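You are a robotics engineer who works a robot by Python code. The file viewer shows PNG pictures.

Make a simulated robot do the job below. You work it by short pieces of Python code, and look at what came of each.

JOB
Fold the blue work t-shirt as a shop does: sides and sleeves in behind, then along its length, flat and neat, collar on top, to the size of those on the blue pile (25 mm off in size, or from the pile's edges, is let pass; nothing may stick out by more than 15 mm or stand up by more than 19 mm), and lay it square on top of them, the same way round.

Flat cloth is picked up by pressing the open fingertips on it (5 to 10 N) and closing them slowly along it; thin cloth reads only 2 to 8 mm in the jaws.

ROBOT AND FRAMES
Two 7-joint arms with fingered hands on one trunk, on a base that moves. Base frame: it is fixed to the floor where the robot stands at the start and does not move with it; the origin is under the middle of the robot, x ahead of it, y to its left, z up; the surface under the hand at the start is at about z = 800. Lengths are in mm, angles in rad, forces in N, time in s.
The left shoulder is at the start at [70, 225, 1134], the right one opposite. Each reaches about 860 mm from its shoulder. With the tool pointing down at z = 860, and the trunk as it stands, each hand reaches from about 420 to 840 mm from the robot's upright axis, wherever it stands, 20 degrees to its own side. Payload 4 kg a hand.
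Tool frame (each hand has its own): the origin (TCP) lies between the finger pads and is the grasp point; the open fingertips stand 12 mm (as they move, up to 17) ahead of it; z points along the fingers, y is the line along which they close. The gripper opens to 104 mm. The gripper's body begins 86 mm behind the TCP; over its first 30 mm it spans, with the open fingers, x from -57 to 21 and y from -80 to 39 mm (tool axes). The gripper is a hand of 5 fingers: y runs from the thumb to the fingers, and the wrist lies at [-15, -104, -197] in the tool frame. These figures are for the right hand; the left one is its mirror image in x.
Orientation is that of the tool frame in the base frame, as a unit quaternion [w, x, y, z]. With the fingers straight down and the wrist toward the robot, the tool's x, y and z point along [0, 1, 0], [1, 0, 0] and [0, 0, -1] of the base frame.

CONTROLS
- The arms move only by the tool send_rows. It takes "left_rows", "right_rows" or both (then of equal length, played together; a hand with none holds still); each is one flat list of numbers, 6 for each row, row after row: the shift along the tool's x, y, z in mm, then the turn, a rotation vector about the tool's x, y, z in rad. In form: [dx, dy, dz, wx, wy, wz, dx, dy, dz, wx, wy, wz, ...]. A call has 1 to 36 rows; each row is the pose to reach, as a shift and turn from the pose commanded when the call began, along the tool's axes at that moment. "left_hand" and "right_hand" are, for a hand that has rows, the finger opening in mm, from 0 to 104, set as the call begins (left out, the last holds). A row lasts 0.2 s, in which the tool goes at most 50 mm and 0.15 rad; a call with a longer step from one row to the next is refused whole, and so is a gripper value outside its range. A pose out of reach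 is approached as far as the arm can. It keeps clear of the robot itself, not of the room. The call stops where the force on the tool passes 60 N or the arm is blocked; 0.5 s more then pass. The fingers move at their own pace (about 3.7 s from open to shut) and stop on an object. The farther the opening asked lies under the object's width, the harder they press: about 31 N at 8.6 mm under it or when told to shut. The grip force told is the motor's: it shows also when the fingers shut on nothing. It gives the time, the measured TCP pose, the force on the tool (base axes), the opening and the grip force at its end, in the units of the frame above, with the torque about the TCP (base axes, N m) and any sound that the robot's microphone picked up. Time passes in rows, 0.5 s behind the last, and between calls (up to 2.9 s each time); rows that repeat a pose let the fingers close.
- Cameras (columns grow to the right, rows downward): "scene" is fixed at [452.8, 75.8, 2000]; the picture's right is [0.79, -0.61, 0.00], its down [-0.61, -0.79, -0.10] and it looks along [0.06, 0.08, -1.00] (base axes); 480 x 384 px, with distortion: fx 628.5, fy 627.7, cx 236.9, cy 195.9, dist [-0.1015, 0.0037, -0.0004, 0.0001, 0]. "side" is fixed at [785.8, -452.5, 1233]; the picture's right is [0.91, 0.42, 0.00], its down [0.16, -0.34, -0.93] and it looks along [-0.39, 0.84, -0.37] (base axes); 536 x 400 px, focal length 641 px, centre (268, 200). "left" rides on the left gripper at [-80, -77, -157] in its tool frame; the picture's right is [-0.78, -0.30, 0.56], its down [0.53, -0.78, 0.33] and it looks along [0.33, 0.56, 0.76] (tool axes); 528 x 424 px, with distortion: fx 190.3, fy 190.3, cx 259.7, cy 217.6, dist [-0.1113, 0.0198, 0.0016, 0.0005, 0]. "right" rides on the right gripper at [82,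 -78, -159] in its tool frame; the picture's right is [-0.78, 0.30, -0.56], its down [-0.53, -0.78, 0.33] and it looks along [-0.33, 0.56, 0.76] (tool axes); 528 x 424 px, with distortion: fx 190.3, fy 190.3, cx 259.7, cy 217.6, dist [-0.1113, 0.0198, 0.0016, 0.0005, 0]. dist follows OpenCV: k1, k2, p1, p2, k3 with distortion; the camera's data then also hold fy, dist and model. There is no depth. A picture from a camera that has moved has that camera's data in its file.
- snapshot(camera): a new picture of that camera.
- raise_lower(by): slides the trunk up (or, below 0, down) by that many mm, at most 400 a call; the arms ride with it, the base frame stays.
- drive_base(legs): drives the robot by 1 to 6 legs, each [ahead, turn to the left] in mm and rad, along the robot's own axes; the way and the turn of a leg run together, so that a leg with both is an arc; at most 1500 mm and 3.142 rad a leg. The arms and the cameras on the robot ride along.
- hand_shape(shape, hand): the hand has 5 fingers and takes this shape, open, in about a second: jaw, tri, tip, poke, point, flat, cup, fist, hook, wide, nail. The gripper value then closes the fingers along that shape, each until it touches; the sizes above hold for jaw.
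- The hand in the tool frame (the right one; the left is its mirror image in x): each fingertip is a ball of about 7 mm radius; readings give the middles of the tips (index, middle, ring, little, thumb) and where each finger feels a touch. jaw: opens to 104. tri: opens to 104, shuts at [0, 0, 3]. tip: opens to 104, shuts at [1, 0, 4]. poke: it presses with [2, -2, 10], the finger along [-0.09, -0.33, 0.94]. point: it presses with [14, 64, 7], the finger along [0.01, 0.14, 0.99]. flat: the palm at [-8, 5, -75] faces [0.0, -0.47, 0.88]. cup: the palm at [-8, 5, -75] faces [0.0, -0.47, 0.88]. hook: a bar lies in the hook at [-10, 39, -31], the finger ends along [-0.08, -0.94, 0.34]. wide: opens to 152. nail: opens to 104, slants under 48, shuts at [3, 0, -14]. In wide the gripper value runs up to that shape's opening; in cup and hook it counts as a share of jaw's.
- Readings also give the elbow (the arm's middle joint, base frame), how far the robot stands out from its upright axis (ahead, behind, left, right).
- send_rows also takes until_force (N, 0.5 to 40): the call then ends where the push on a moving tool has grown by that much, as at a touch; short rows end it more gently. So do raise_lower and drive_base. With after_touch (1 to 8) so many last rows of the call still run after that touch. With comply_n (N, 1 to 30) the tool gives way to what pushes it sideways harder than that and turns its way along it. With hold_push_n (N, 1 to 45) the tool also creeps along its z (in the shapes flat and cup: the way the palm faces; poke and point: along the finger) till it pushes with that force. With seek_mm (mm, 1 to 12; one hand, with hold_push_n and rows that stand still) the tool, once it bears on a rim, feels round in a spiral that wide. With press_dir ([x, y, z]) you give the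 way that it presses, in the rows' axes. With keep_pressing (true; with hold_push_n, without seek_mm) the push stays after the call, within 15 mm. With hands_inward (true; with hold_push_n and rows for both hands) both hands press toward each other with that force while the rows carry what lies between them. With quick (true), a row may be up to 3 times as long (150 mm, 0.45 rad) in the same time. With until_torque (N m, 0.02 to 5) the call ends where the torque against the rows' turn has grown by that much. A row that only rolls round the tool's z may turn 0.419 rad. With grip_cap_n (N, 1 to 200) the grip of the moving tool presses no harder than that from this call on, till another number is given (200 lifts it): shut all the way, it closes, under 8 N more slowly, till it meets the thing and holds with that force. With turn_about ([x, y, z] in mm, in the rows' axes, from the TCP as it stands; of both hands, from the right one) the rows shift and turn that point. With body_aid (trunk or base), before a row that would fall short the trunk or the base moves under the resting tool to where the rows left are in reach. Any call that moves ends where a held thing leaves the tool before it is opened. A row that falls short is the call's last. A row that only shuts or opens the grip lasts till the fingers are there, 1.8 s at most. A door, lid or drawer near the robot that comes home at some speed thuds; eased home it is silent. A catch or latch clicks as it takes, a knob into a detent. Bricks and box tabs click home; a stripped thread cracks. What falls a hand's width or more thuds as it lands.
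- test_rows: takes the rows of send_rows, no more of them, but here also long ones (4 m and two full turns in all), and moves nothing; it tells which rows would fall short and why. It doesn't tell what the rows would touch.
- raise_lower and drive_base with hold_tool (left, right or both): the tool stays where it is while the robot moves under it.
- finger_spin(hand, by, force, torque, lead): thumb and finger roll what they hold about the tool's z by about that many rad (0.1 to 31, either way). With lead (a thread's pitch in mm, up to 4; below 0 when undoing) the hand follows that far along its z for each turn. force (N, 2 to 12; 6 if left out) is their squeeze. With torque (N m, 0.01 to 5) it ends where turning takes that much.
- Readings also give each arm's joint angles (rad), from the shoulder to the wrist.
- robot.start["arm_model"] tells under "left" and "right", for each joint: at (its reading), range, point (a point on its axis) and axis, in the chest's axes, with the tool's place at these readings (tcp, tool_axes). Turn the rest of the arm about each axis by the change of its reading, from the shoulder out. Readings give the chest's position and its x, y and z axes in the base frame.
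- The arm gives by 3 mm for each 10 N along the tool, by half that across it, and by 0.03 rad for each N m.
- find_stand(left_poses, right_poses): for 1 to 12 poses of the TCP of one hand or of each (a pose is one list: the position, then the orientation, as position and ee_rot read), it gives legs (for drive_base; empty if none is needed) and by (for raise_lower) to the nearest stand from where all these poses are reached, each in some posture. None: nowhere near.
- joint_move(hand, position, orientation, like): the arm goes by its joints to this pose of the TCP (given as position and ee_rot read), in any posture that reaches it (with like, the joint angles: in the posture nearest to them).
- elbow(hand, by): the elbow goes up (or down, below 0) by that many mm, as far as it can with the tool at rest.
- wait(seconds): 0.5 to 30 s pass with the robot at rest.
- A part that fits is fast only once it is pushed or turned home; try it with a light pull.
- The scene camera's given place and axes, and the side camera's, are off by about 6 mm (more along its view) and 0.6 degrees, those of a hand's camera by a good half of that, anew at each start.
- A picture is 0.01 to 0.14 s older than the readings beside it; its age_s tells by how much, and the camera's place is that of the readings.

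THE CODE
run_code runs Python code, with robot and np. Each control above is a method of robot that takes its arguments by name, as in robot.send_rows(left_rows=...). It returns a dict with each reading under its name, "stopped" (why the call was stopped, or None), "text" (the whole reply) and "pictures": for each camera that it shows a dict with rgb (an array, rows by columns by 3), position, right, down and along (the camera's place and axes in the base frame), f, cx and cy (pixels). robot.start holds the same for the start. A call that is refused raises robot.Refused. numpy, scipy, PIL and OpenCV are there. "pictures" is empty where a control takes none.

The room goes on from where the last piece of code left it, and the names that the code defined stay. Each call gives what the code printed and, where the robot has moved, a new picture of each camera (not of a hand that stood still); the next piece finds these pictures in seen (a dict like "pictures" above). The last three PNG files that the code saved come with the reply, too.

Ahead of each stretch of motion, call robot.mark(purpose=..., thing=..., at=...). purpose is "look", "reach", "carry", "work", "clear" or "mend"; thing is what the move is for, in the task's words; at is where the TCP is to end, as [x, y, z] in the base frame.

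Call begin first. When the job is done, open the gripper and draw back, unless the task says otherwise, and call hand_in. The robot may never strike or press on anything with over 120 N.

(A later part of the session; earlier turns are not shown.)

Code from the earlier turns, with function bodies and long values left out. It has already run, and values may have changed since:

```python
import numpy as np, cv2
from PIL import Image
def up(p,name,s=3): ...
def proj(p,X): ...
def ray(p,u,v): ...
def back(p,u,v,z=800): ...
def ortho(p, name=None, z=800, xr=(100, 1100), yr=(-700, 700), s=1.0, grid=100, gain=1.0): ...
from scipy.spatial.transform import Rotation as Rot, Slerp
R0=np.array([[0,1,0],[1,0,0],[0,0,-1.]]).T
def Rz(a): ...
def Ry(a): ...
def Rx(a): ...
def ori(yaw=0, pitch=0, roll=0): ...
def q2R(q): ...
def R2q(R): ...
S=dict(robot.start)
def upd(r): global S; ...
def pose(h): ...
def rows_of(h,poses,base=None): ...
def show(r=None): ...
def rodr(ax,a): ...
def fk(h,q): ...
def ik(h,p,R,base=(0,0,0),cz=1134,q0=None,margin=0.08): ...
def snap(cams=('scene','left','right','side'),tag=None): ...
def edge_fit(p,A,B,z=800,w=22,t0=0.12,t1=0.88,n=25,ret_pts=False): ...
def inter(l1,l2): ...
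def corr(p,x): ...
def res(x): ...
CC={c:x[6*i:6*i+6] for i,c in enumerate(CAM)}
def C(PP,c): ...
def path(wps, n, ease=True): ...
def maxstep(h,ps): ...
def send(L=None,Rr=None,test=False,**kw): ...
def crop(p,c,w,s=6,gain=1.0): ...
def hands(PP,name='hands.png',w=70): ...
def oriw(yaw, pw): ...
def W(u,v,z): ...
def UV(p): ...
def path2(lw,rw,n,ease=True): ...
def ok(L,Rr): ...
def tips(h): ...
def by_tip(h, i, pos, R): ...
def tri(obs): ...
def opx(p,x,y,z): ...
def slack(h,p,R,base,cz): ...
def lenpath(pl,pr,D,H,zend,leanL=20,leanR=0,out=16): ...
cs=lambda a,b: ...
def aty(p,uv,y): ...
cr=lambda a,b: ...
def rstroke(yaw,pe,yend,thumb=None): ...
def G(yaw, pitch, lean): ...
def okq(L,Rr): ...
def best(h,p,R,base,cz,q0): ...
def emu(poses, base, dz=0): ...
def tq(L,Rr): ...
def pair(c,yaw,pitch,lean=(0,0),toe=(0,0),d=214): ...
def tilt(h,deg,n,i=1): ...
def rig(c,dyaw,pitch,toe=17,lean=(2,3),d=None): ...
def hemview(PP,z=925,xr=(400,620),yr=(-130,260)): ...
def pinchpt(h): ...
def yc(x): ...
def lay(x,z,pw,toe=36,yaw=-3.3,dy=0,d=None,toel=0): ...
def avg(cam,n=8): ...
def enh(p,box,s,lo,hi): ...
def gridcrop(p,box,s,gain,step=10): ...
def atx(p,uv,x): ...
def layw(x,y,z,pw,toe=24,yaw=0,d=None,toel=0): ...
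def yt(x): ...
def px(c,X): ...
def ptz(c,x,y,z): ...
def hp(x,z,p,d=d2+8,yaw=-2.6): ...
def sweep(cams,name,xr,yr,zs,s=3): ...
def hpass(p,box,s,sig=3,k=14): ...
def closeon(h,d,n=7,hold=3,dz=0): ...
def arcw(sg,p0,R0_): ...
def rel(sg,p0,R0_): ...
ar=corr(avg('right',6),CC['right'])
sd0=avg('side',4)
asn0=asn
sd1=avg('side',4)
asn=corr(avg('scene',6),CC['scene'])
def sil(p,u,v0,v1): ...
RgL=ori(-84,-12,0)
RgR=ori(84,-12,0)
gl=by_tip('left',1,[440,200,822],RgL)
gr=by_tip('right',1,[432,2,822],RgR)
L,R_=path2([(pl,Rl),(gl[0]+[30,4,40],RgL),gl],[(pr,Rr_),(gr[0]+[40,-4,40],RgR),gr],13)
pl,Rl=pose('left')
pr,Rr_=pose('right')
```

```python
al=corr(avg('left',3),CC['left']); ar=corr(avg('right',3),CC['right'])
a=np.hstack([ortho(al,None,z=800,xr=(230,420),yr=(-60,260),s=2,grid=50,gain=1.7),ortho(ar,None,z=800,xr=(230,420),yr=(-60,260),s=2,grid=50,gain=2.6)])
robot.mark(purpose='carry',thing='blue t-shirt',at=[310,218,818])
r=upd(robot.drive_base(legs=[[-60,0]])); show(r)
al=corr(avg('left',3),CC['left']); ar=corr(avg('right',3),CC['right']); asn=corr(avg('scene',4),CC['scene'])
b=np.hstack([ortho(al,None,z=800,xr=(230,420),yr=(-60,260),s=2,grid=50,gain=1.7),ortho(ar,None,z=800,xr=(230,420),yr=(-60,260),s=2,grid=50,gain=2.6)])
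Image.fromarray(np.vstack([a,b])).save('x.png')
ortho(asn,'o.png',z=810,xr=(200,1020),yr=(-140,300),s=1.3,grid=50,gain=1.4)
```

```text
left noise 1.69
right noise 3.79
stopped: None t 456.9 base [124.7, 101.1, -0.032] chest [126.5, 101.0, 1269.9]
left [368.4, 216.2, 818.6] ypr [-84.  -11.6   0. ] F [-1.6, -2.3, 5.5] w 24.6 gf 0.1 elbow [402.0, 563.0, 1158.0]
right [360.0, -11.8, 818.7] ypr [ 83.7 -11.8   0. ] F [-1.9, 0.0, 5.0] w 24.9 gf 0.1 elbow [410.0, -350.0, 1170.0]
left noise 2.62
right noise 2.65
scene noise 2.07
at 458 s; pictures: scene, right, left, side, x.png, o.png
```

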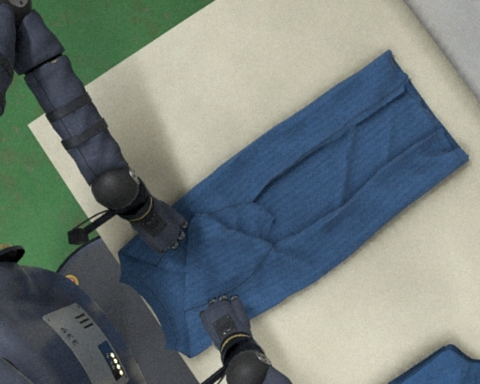

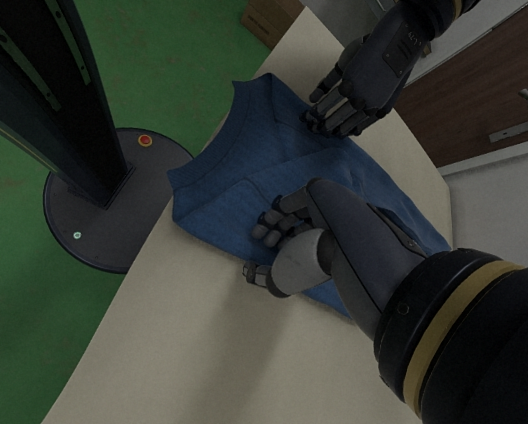

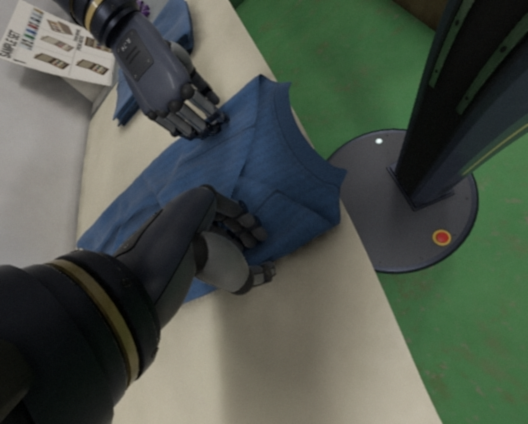

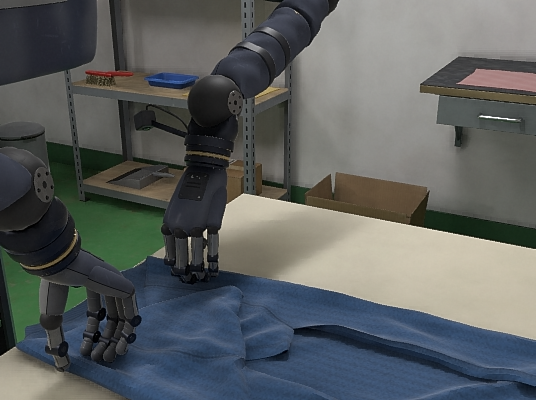

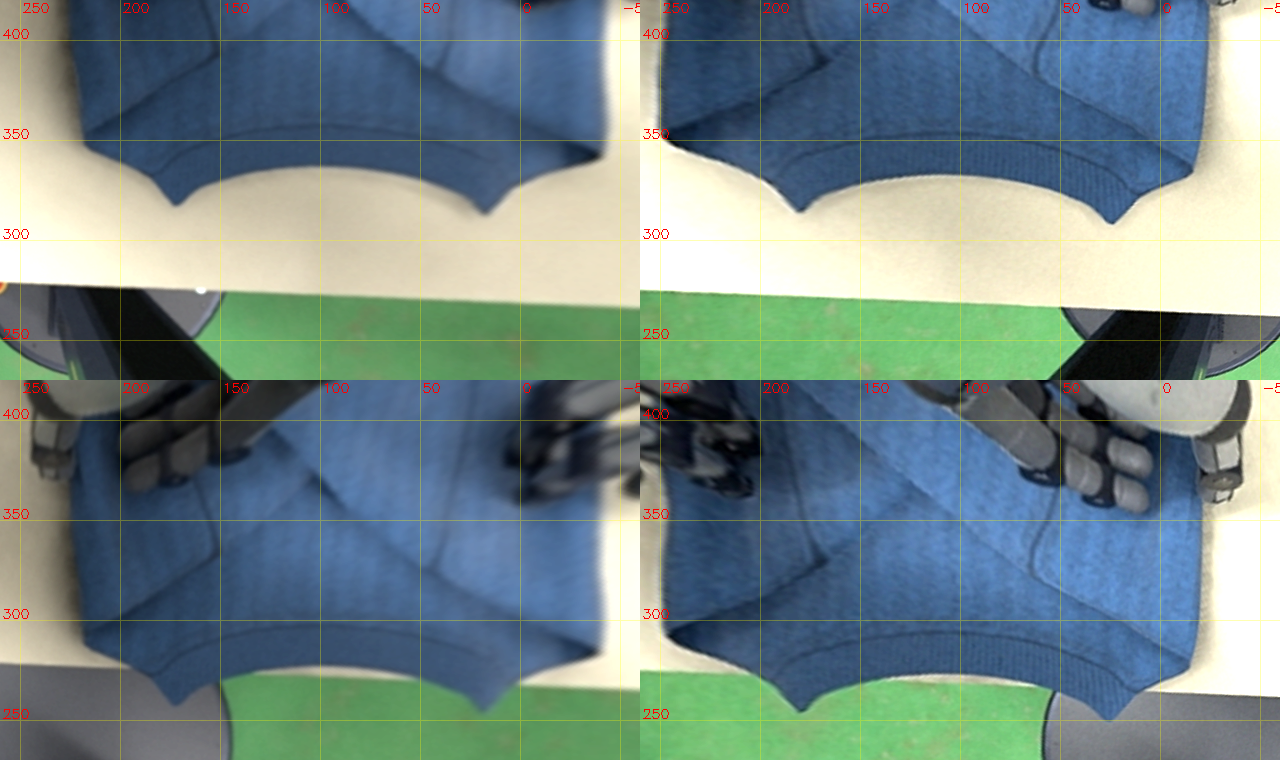

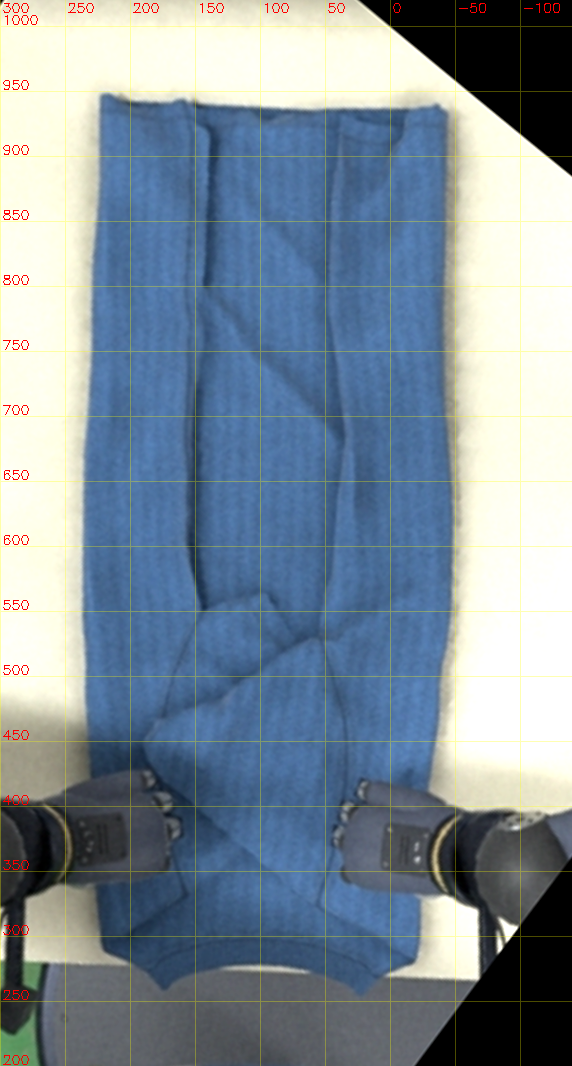

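```python
r=upd(robot.drive_base(legs=[[-58,0]])); show(r)
al=corr(avg('left',3),CC['left']); ar=corr(avg('right',3),CC['right']); asn=corr(avg('scene',4),CC['scene'])
Image.fromarray(np.hstack([crop(al,(310,160),90,4,1.8),crop(ar,(210,160),90,4,2.8)])).save('x.png')
ortho(asn,'o.png',z=810,xr=(150,960),yr=(-140,300),s=1.3,grid=50,gain=1.4)
b0=S['robot x, y, heading']; base=(b0[0],b0[1],np.degrees(b0[2]))
for cz in (1270,1200,1140):
    print(cz,[slack('left',[870,185,815],ori(-8,pt,-8),base,cz) for pt in (-15,-5,5,15)],[slack('right',[862,-5,815],ori(8,pt,8),base,cz) for pt in (-15,-5,5,15)])
```

```text
stopped: None t 460.9 base [67.5, 101.5, -0.033] chest [68.3, 103.0, 1269.9]
left [310.1, 217.9, 819.3] ypr [-84.  -11.5   0. ] F [1.1, -1.2, 3.0] w 23.5 gf 0.1 elbow [344.0, 565.0, 1159.0]
right [301.8, -9.8, 819.4] ypr [ 83.5 -11.8   0. ] F [0.7, 1.2, 1.4] w 24.1 gf 0.1 elbow [352.0, -349.0, 1170.0]
left noise 3.13
right noise 2.69
scene noise 2.07
1270 [728, 699, 674, 657] [733, 703, 679, 662]
1200 [708, 676, 649, 629] [713, 681, 654, 633]
1140 [696, 662, 633, 610] [701, 667, 638, 615]
at 461 s; pictures: scene, right, left, side, x.png, o.png
```

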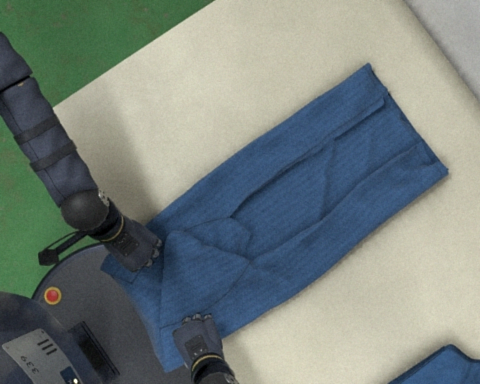

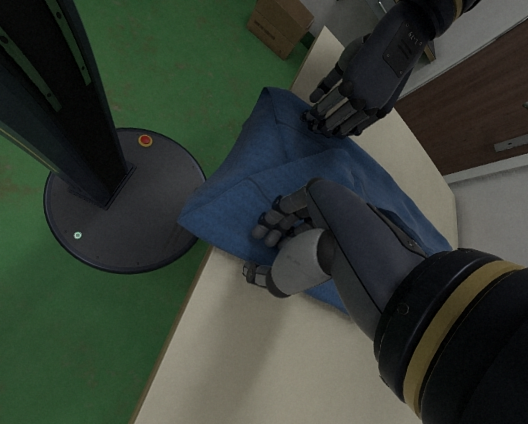

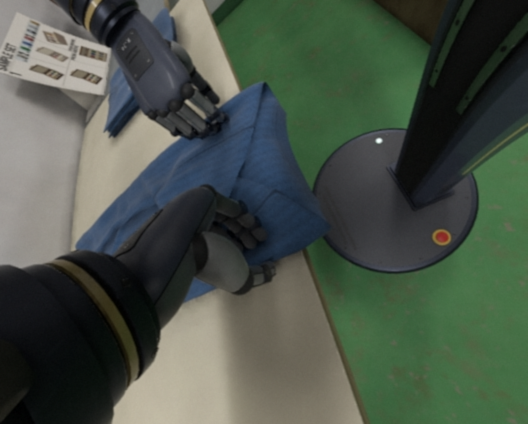

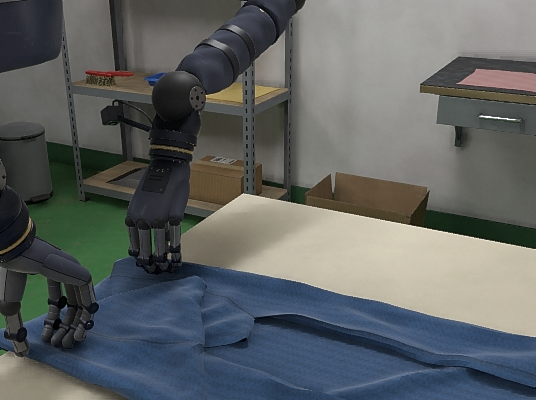

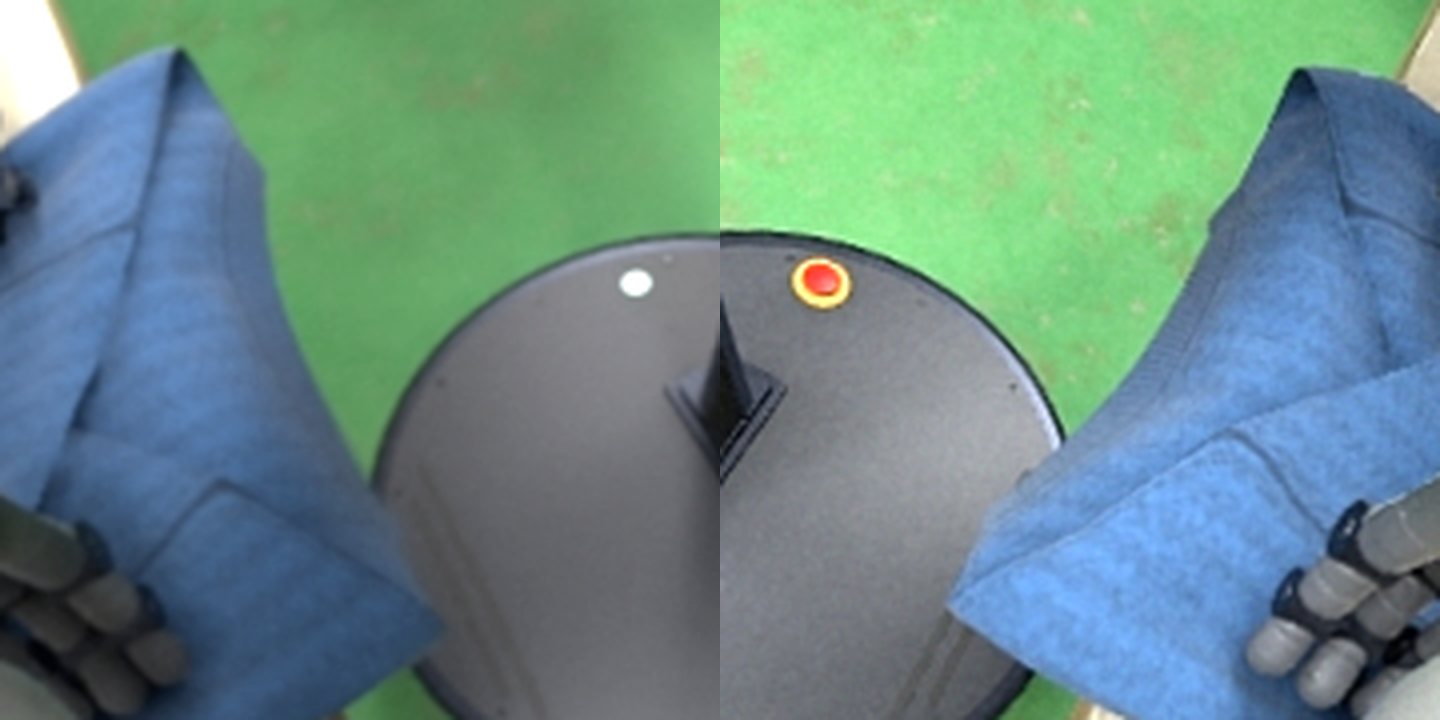

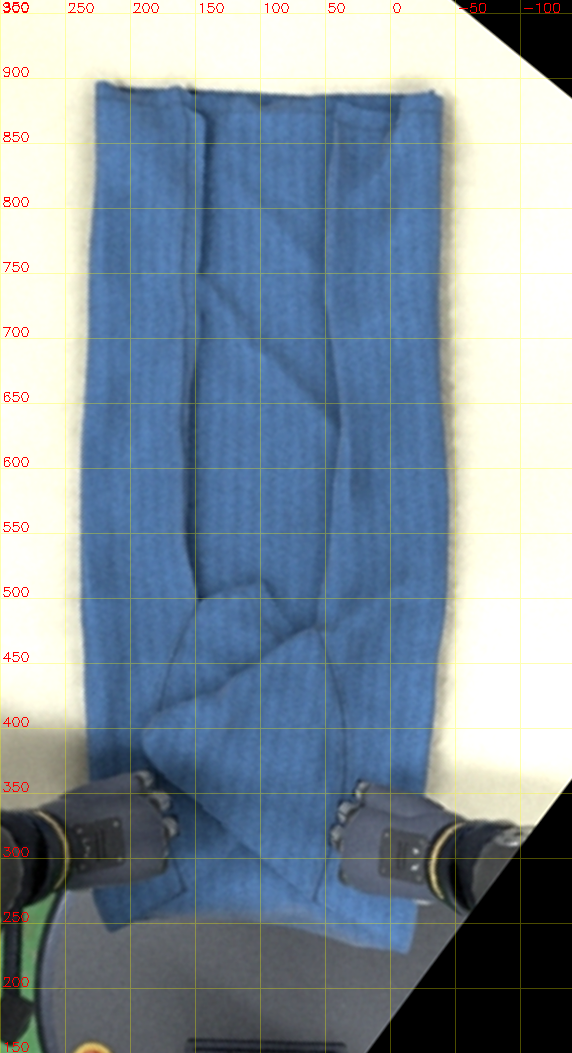

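```python
def pair(x,z,pt,toe=8,lean=8,yl=None,yr=None,sk=3.5):
    yl=193 if yl is None else yl; yr=3 if yr is None else yr
    return (np.array([x+sk,yl,z]),ori(-2-toe,pt,-lean)),(np.array([x-sk,yr,z]),ori(-2+toe,pt,lean))
desc=[(550,1120,5),(474,1083,15),(378,1020,28),(289,926,40),(250,840,45),(225,825,55),(262,806,55),(262,900,40),(300,1050,15),(330,1180,0)]
cz=S['chest position'][2]
for bx in (-120,-180,-240):
    for ch in (1140,1270,1380):
        Ls=[pair(*d)[0] for d in desc]; Rs=[pair(*d)[1] for d in desc]
        t=tq(emu(Ls,(bx,105,-1.9),ch-cz),emu(Rs,(bx,105,-1.9),ch-cz))
        print(bx,ch,[s[:120] for s in t])
```

```text
-120 1140 ['left hand would fall short: row 4, 5, 6, 7, 8, 9, 10 (row 4: joint 4 at its end (1 is at the shoulder); short by 102.0 m', 'right hand would fall short: row 4, 5, 6, 7, 8, 9, 10 (row 4: joint 4 at its end (1 is at the shoulder); short by 98.0 m']
-120 1270 ['left hand would fall short: row 9, 10 (row 9: joint 4 at its end (1 is at the shoulder); short by 73.0 mm and 0.209 rad;', 'right hand would fall short: row 9, 10 (row 9: joint 4 at its end (1 is at the shoulder); short by 69.0 mm and 0.209 rad']
-120 1380 ['every row is in reach']
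-180 1140 ['left hand would fall short: row 9, 10 (row 9: joint 4 at its end (1 is at the shoulder); short by 144.0 mm and 0.436 rad', 'right hand would fall short: row 9, 10 (row 9: joint 4 at its end (1 is at the shoulder); short by 141.0 mm and 0.419 ra']
-180 1270 ['every row is in reach']
-180 1380 ['every row is in reach']
-240 1140 ['every row is in reach']
-240 1270 ['every row is in reach']
-240 1380 ['every row is in reach']
at 461 s; pictures: scene, side
```

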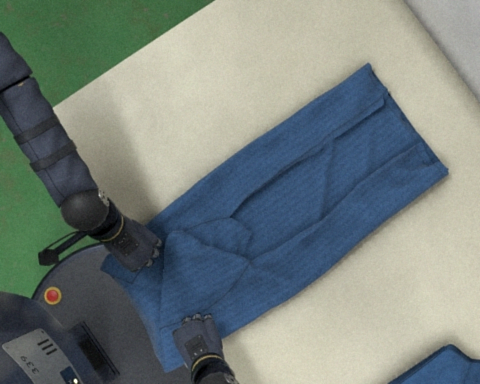

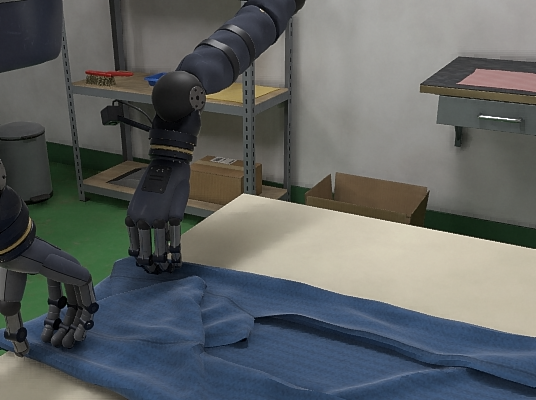

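```python
Image.fromarray(np.hstack([gridcrop(al,(350,0,528,260),4,2.4,step=20),gridcrop(ar,(0,0,178,260),4,4.0,step=20)])).save('x.png')
print([k for k in S.keys()])
print({k:S[k] for k in S if 'stand' in k or 'out' in k})
```

```text
['stopped', 'text', 'time_s', 'left_position', 'left_ee_rot', 'left_wrist_force', 'left_ft_torque', 'left_grip_width', 'left_grip_force', 'left_shape', 'left_fingertips', 'left_joint angles', 'left_elbow', 'right_position', 'right_ee_rot', 'right_wrist_force', 'right_ft_torque', 'right_grip_width', 'right_grip_force', 'right_shape', 'right_fingertips', 'right_joint angles', 'right_elbow', 'trunk travel left (down, up)', 'robot x, y, heading', 'stands out', 'chest position', 'chest axes', 'pictures', 'arm_model', "left joints allow a turn about the tool's z of", "right joints allow a turn about the tool's z of", 'left_mean force', 'left_still pressing with', 'right_mean force', 'right_still pressing with', 'left_touch', 'right_touch', 'stopped in row 3 (right hand)']
{'stands out': [370.0, 270.0, 540.0, 520.0], "left joints allow a turn about the tool's z of": [4.014, -2.618], "right joints allow a turn about the tool's z of": [2.618, -0.524]}
at 461 s; pictures: x.png
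```

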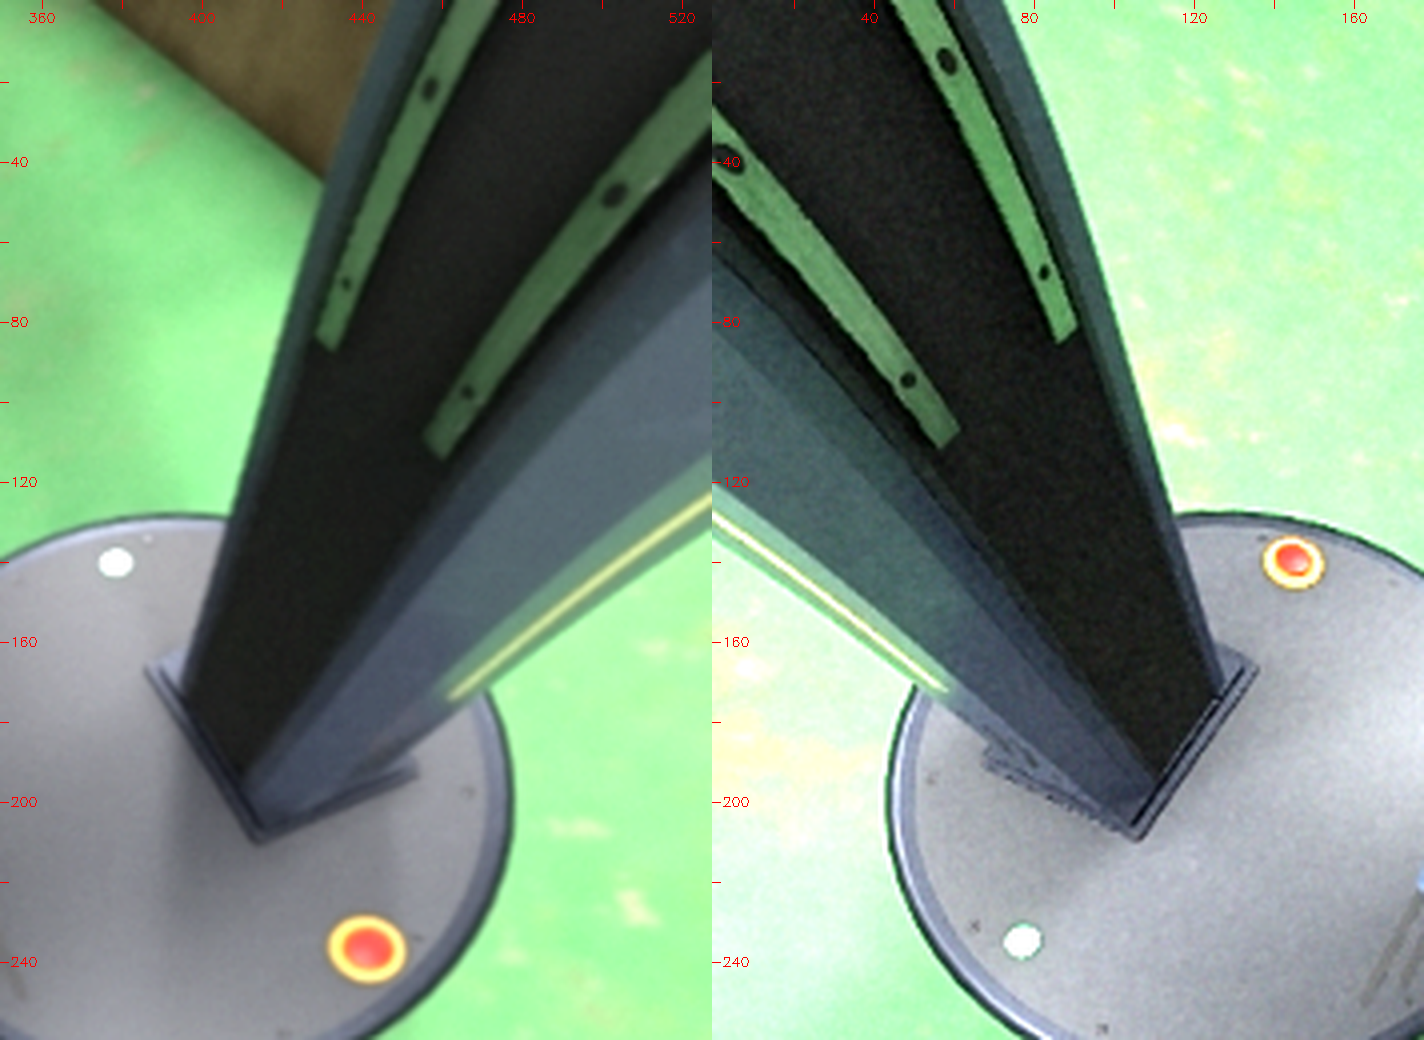

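```python
print(tri([(al,(466.5,97.5)),(ar,(82.5,67.5))]),tri([(al,(436,70.5)),(ar,(48.5,94.5))]),tri([(al,(503,48)),(ar,(58,14.5))]),tri([(al,(457,22)),(ar,(3,39.5))]))
print('L corner',tri([(al,(330,226)),(ar,(266,88))]),'R corner',tri([(al,(264,82)),(ar,(178,221))]))
print('L collar pt',tri([(ar,(243,125)),(al,(320,200))]))
```

```text
(array([ 18. , 132.8, 719.2]), [1.0, 1.0]) (array([ 16.4,  74.4, 719. ]), [1.2, 1.2]) (array([ 18. , 132.3, 778.3]), [1.0, 1.0]) (array([ 16.1,  74. , 777.5]), [1.1, 1.1])
L corner (array([240.3, 218.1, 796.3]), [0.0, 0.0]) R corner (array([224.3, -11. , 801.8]), [2.2, 2.2])
L collar pt (array([240.7, 173.6, 752.3]), [0.0, 0.0])
at 461 s; pictures: none, as the robot has not moved
```

```python
robot.mark(purpose='reach',thing='hem of the blue t-shirt',at=[872,190,862])
pl,Rl=pose('left'); pr,Rr_=pose('right')
gl,gr=pair(748,866,-4,yl=194,yr=3)
L,R_=path2([(pl,Rl),(pl+[2,0,34],Rl),([480,212,895],ori(-50,-6,-4)),gl],[(pr,Rr_),(pr+[2,0,34],Rr_),([472,-10,895],ori(47,-6,4)),gr],17)
if ok(L,R_): r=send(L,R_,left_hand=46,right_hand=46)
r=upd(robot.drive_base(legs=[[120,0]])); show(r)
al=corr(avg('left',6),CC['left']); ar=corr(avg('right',6),CC['right']); asn=corr(avg('scene',4),CC['scene'])
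Image.fromarray(np.vstack([ortho(al,None,z=808,xr=(790,940),yr=(-70,260),s=4,grid=25,gain=1.8),ortho(ar,None,z=808,xr=(790,940),yr=(-70,260),s=4,grid=25,gain=2.9)])).save('x.png')
```

```text
['every row is in reach'] [(np.float64(41.8), 0.122), (np.float64(41.8), 0.13)]
stopped: None t 465.2 base [67.6, 101.5, -0.033] chest [68.8, 103.0, 1269.2]
left [751.7, 193.3, 866.0] ypr [-10.1  -4.2  -8.2] F [-0.6, 0.2, 0.0] w 46.4 gf 0.2 elbow [441.0, 434.0, 1170.0]
right [744.4, 3.9, 865.9] ypr [ 6.  -4.1  8.2] F [-2.8, 1.4, 0.0] w 46.4 gf 0.1 elbow [432.0, -228.0, 1180.0]
stopped: None t 466.9 base [189.8, 102.9, -0.03] chest [191.6, 99.1, 1269.1]
left [873.8, 189.8, 864.9] ypr [-10.1  -4.3  -8.1] F [-1.1, -0.5, -1.1] w 46.4 gf 0.0 elbow [562.0, 431.0, 1170.0]
right [866.7, -0.0, 864.8] ypr [ 6.  -4.1  8.1] F [-1.8, 0.9, 0.8] w 46.4 gf 0.0 elbow [553.0, -232.0, 1179.0]
left noise 4.77
right noise 5.01
scene noise 2.07
at 467 s; pictures: scene, right, left, side, x.png
```

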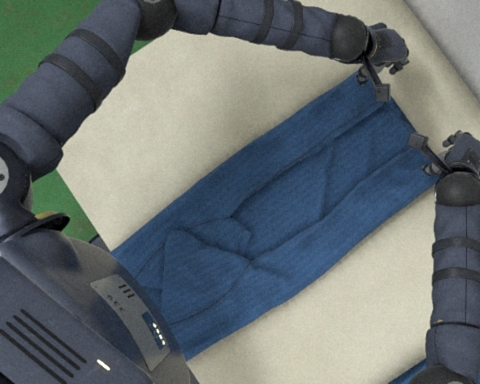

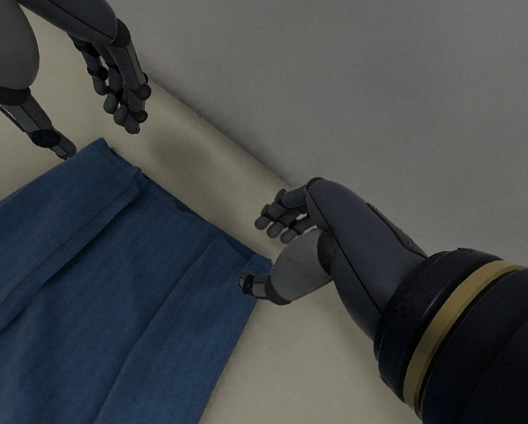

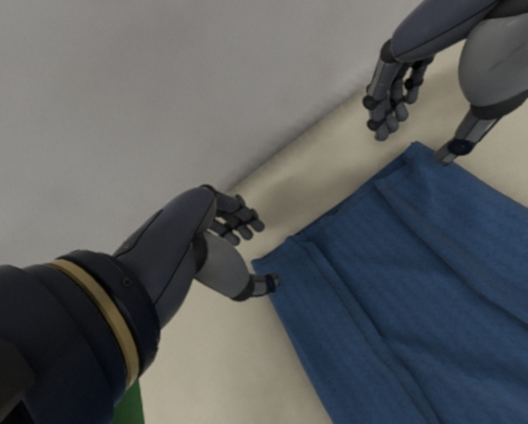

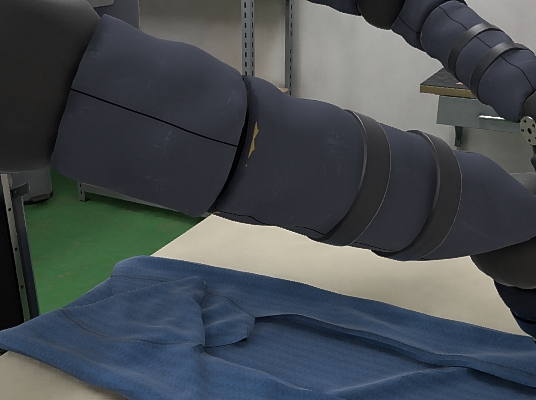

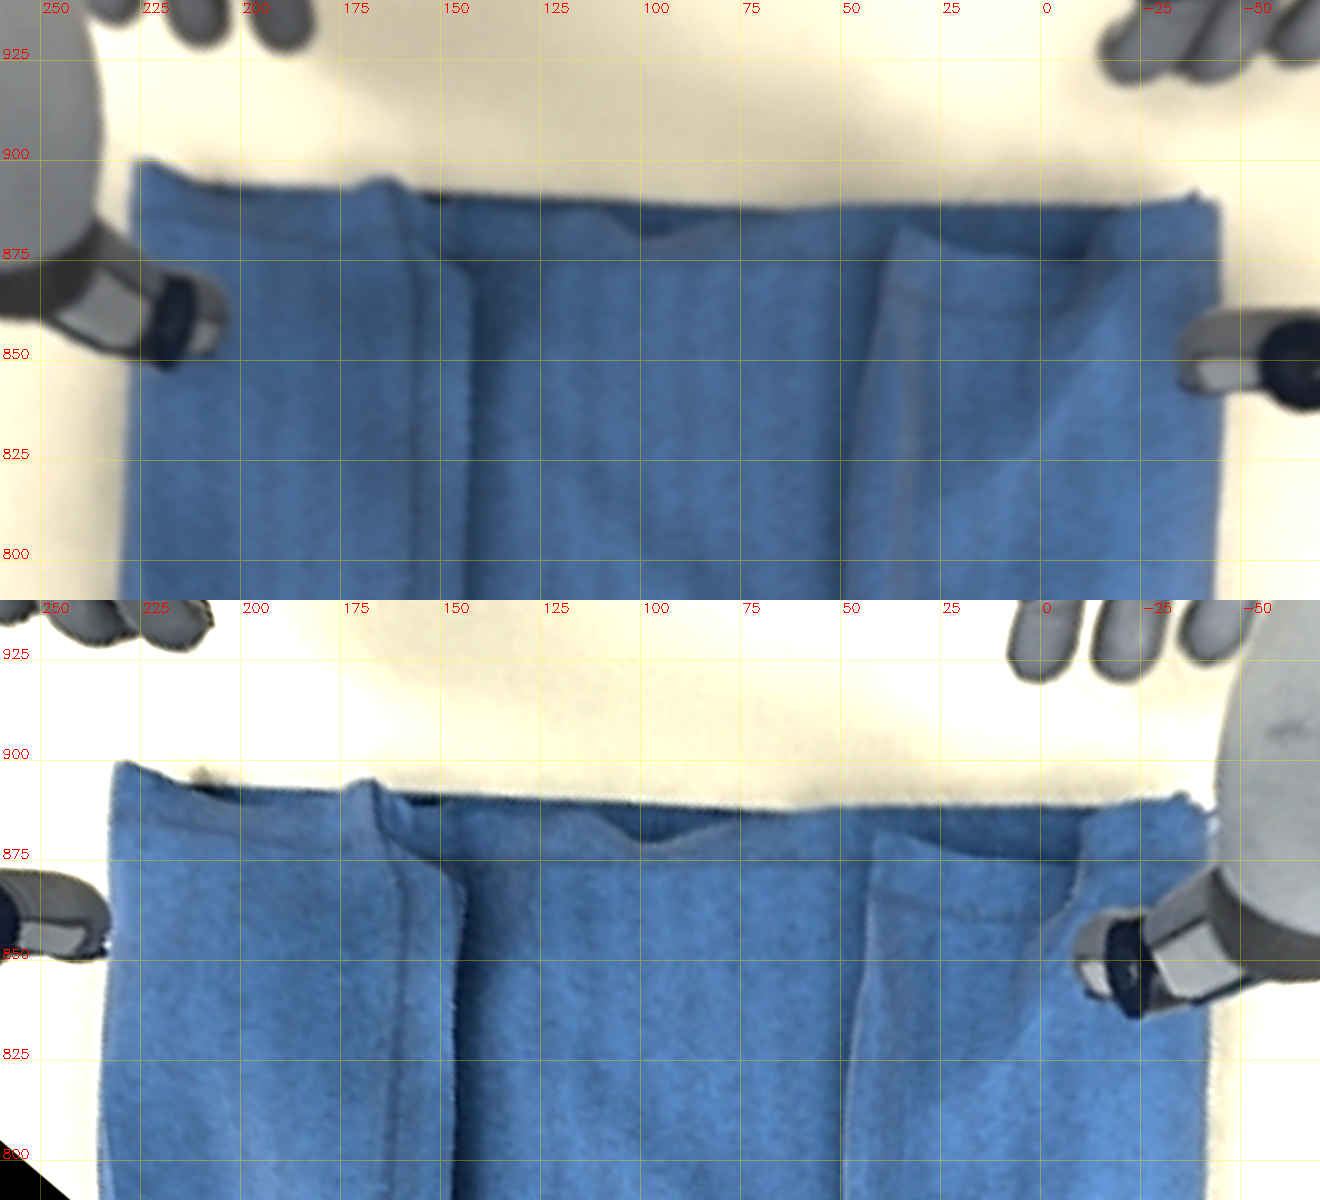

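```python
RgL=ori(-10,-5.5,-7); RgR=ori(6,-5.5,7)
gl=by_tip('left',4,[848,193,811.0],RgL); gr=by_tip('right',4,[843,-4,811.0],RgR)
for h,g in (('left',gl),('right',gr)): print(np.round(g[0],1),np.round(g[0]+np.array(S[h+'_fingertips'])@g[1].T,1).tolist())
pl,Rl=pose('left'); pr,Rr_=pose('right')
L,R_=path2([(pl,Rl),(gl[0]+[0,0,14],RgL),gl],[(pr,Rr_),(gr[0]+[0,0,14],RgR),gr],7)
if ok(L+[gl],R_+[gr]): r=send(L+[gl],R_+[gr])
print(tips('left'),tips('right'),S.get('left_touch'),S.get('right_touch'))
PP=snap(('left','right'))
Image.fromarray(np.hstack([crop(PP['left'],(275,255),60,6,1.7),crop(PP['right'],(245,255),60,6,2.8)])).save('x.png')
```

```text
[878.7 187.6 810.7] [[906.9, 176.2, 805.2], [909.1, 192.2, 802.2], [912.9, 209.7, 804.0], [918.9, 225.7, 814.9], [848.0, 193.0, 811.0]]
[874.5  -0.9 811.3] [[903.4, 8.2, 805.2], [904.0, -7.7, 802.7], [907.0, -25.1, 805.1], [912.4, -39.1, 814.9], [843.0, -4.0, 811.0]]
['every row is in reach'] [(np.float64(9.7), 0.007), (np.float64(9.6), 0.008)]
stopped: None t 469.0 base [189.8, 102.9, -0.03] chest [188.1, 98.9, 1269.3]
left [878.0, 187.3, 814.9] ypr [-10.   -4.8  -7. ] F [0.2, 0.4, 3.5] w 46.4 gf 0.0 elbow [562.0, 397.0, 1141.0]
right [873.8, -0.5, 815.6] ypr [ 6.  -4.8  6.9] F [-1.0, -0.2, 3.0] w 46.4 gf 0.0 elbow [552.0, -196.0, 1148.0]
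[[906.2 175.9 809.7]
 [908.  192.9 808.4]
 [912.2 209.3 808.5]
 [918.1 225.5 819.4]
 [847.2 192.7 814.8]] [[902.7   8.6 809.9]
 [903.4  -7.3 807.4]
 [906.3 -24.8 809.8]
 [911.7 -38.7 819.7]
 [842.3  -3.6 815. ]] [None, [15.2, 27.2, 10.3], None, None, None] [None, [-15.5, 27.3, 10.9], None, None, None]
at 469 s; pictures: scene, right, left, side, x.png
```

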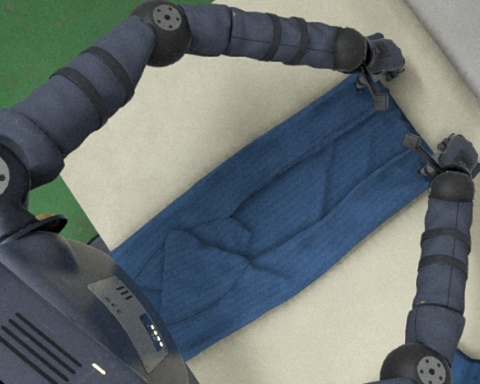

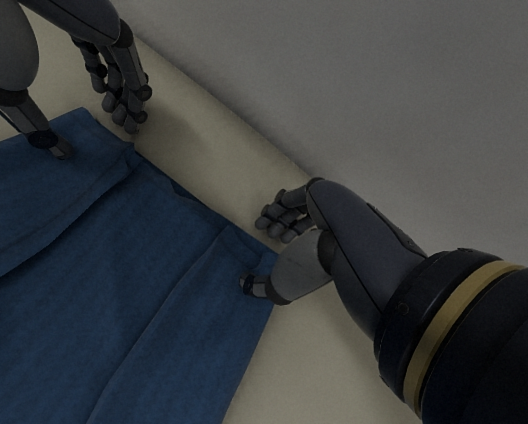

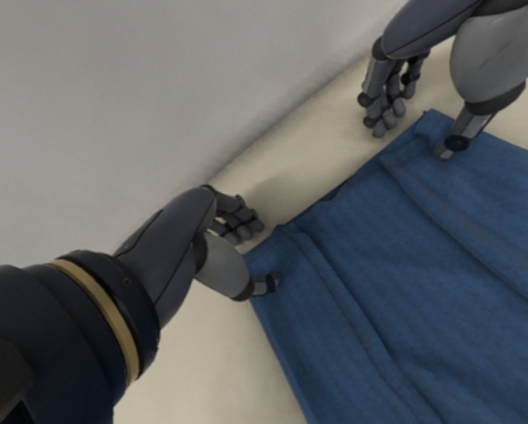

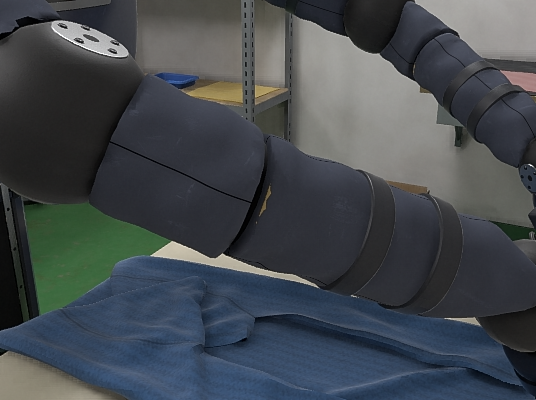

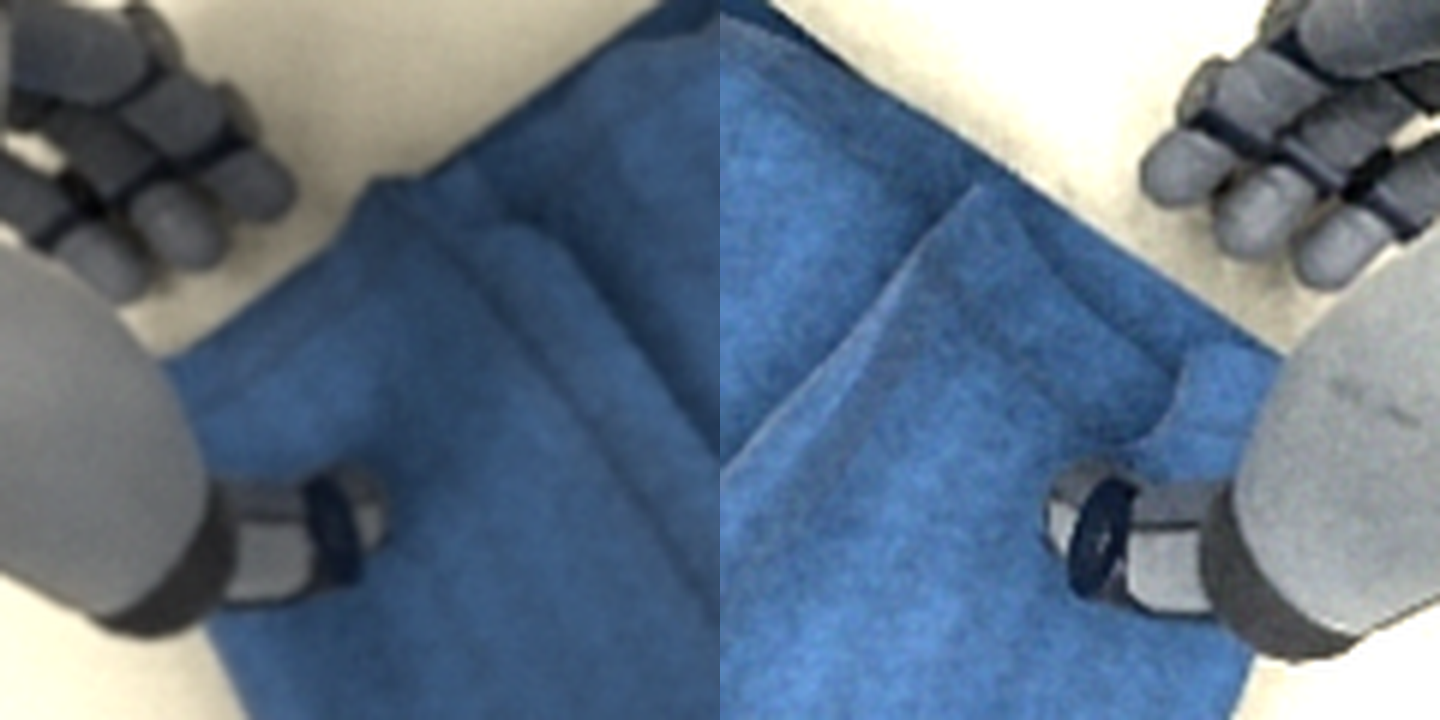

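```python
L=tilt('left',-3.6,3); R_=tilt('right',-3.6,3)
e=Rot.from_matrix(L[-1][1]@R0.T).as_euler('ZYX',degrees=True); print('pitch after',-e[1])
if -e[1]<-4.8: L=tilt('left',3.6,3); R_=tilt('right',3.6,3)
L=[(p+[0,0,-1.5],R) for p,R in L]; R_=[(p+[0,0,-1.5],R) for p,R in R_]
r=send(L,R_); print(tips('left'),tips('right'),S.get('left_touch'),S.get('right_touch'))
def closerows(h,d,n,dp,hold=3):
    p,R=pose(h); u=R[:,1]*[1,1,0]; u/=np.linalg.norm(u); out=[]
    ax=np.cross([0,0,1],u)
    for k in range(1,n+1):
        out.append((p+d*u*k/n,Rot.from_rotvec(-np.radians(dp)*k/n*ax).as_matrix()@R))
    return out+[out[-1]]*hold
r=send(closerows('left',-22,9,-6),closerows('right',-22,9,-6),left_hand=0,right_hand=0,hold_push_n=6)
print(tips('left'),tips('right'))
PP=snap(('left','right'))
Image.fromarray(np.hstack([crop(PP['left'],(280,240),60,6,1.7),crop(PP['right'],(240,240),60,6,2.8)])).save('x.png')
Image.fromarray(np.hstack([crop(PP['left'],(420,130),60,6,1.7),crop(PP['right'],(100,130),60,6,2.8)])).save('y.png')
```

```text
pitch after -1.2758001602703692
stopped: None t 470.1 base [189.8, 102.9, -0.03] chest [186.9, 99.2, 1269.3]
left [876.7, 187.3, 814.7] ypr [-9.6 -1.6 -7. ] F [0.7, 1.2, 7.0] w 46.1 gf 0.1 elbow [558.0, 407.0, 1138.0]
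right [872.8, -0.2, 814.3] ypr [ 5.5 -1.5  7.1] F [-0.5, 0.2, 6.1] w 46.1 gf 0.2 elbow [549.0, -206.0, 1146.0]
[[905.2 176.  811.2]
 [909.1 191.9 808.4]
 [911.1 209.5 810. ]
 [916.3 225.8 821.1]
 [846.  192.5 812.9]] [[902.1   8.7 810.3]
 [903.4  -6.6 808.6]
 [905.4 -24.7 810.2]
 [910.  -38.8 820.2]
 [843.2  -4.1 812.1]] [None, [14.8, 30.2, 11.6], None, None, None] [None, [-14.8, 27.8, 12.0], None, None, None]
stopped: None t 473.0 base [189.7, 102.9, -0.03] chest [187.4, 99.2, 1269.2]
left [855.9, 190.0, 814.6] ypr [-9.5 -7.5 -7.1] F [0.5, 0.1, 5.3] w 0.0 gf 31.1 elbow [558.0, 412.0, 1142.0]
right [850.8, -1.2, 813.8] ypr [ 5.8 -7.5  7.3] F [-1.5, 0.1, 5.1] w 0.0 gf 31.1 elbow [548.0, -212.0, 1149.0]
[[856.4 181.9 811.5]
 [859.6 201.5 806.5]
 [860.4 216.5 811.4]
 [865.9 233.4 820.6]
 [845.2 190.4 813.4]] [[852.9   6.3 810.6]
 [855.3 -14.  807.8]
 [853.6 -29.1 810.8]
 [857.1 -44.  821.2]
 [843.1  -2.5 811.8]]
at 473 s; pictures: scene, right, left, side, x.png, y.png
```

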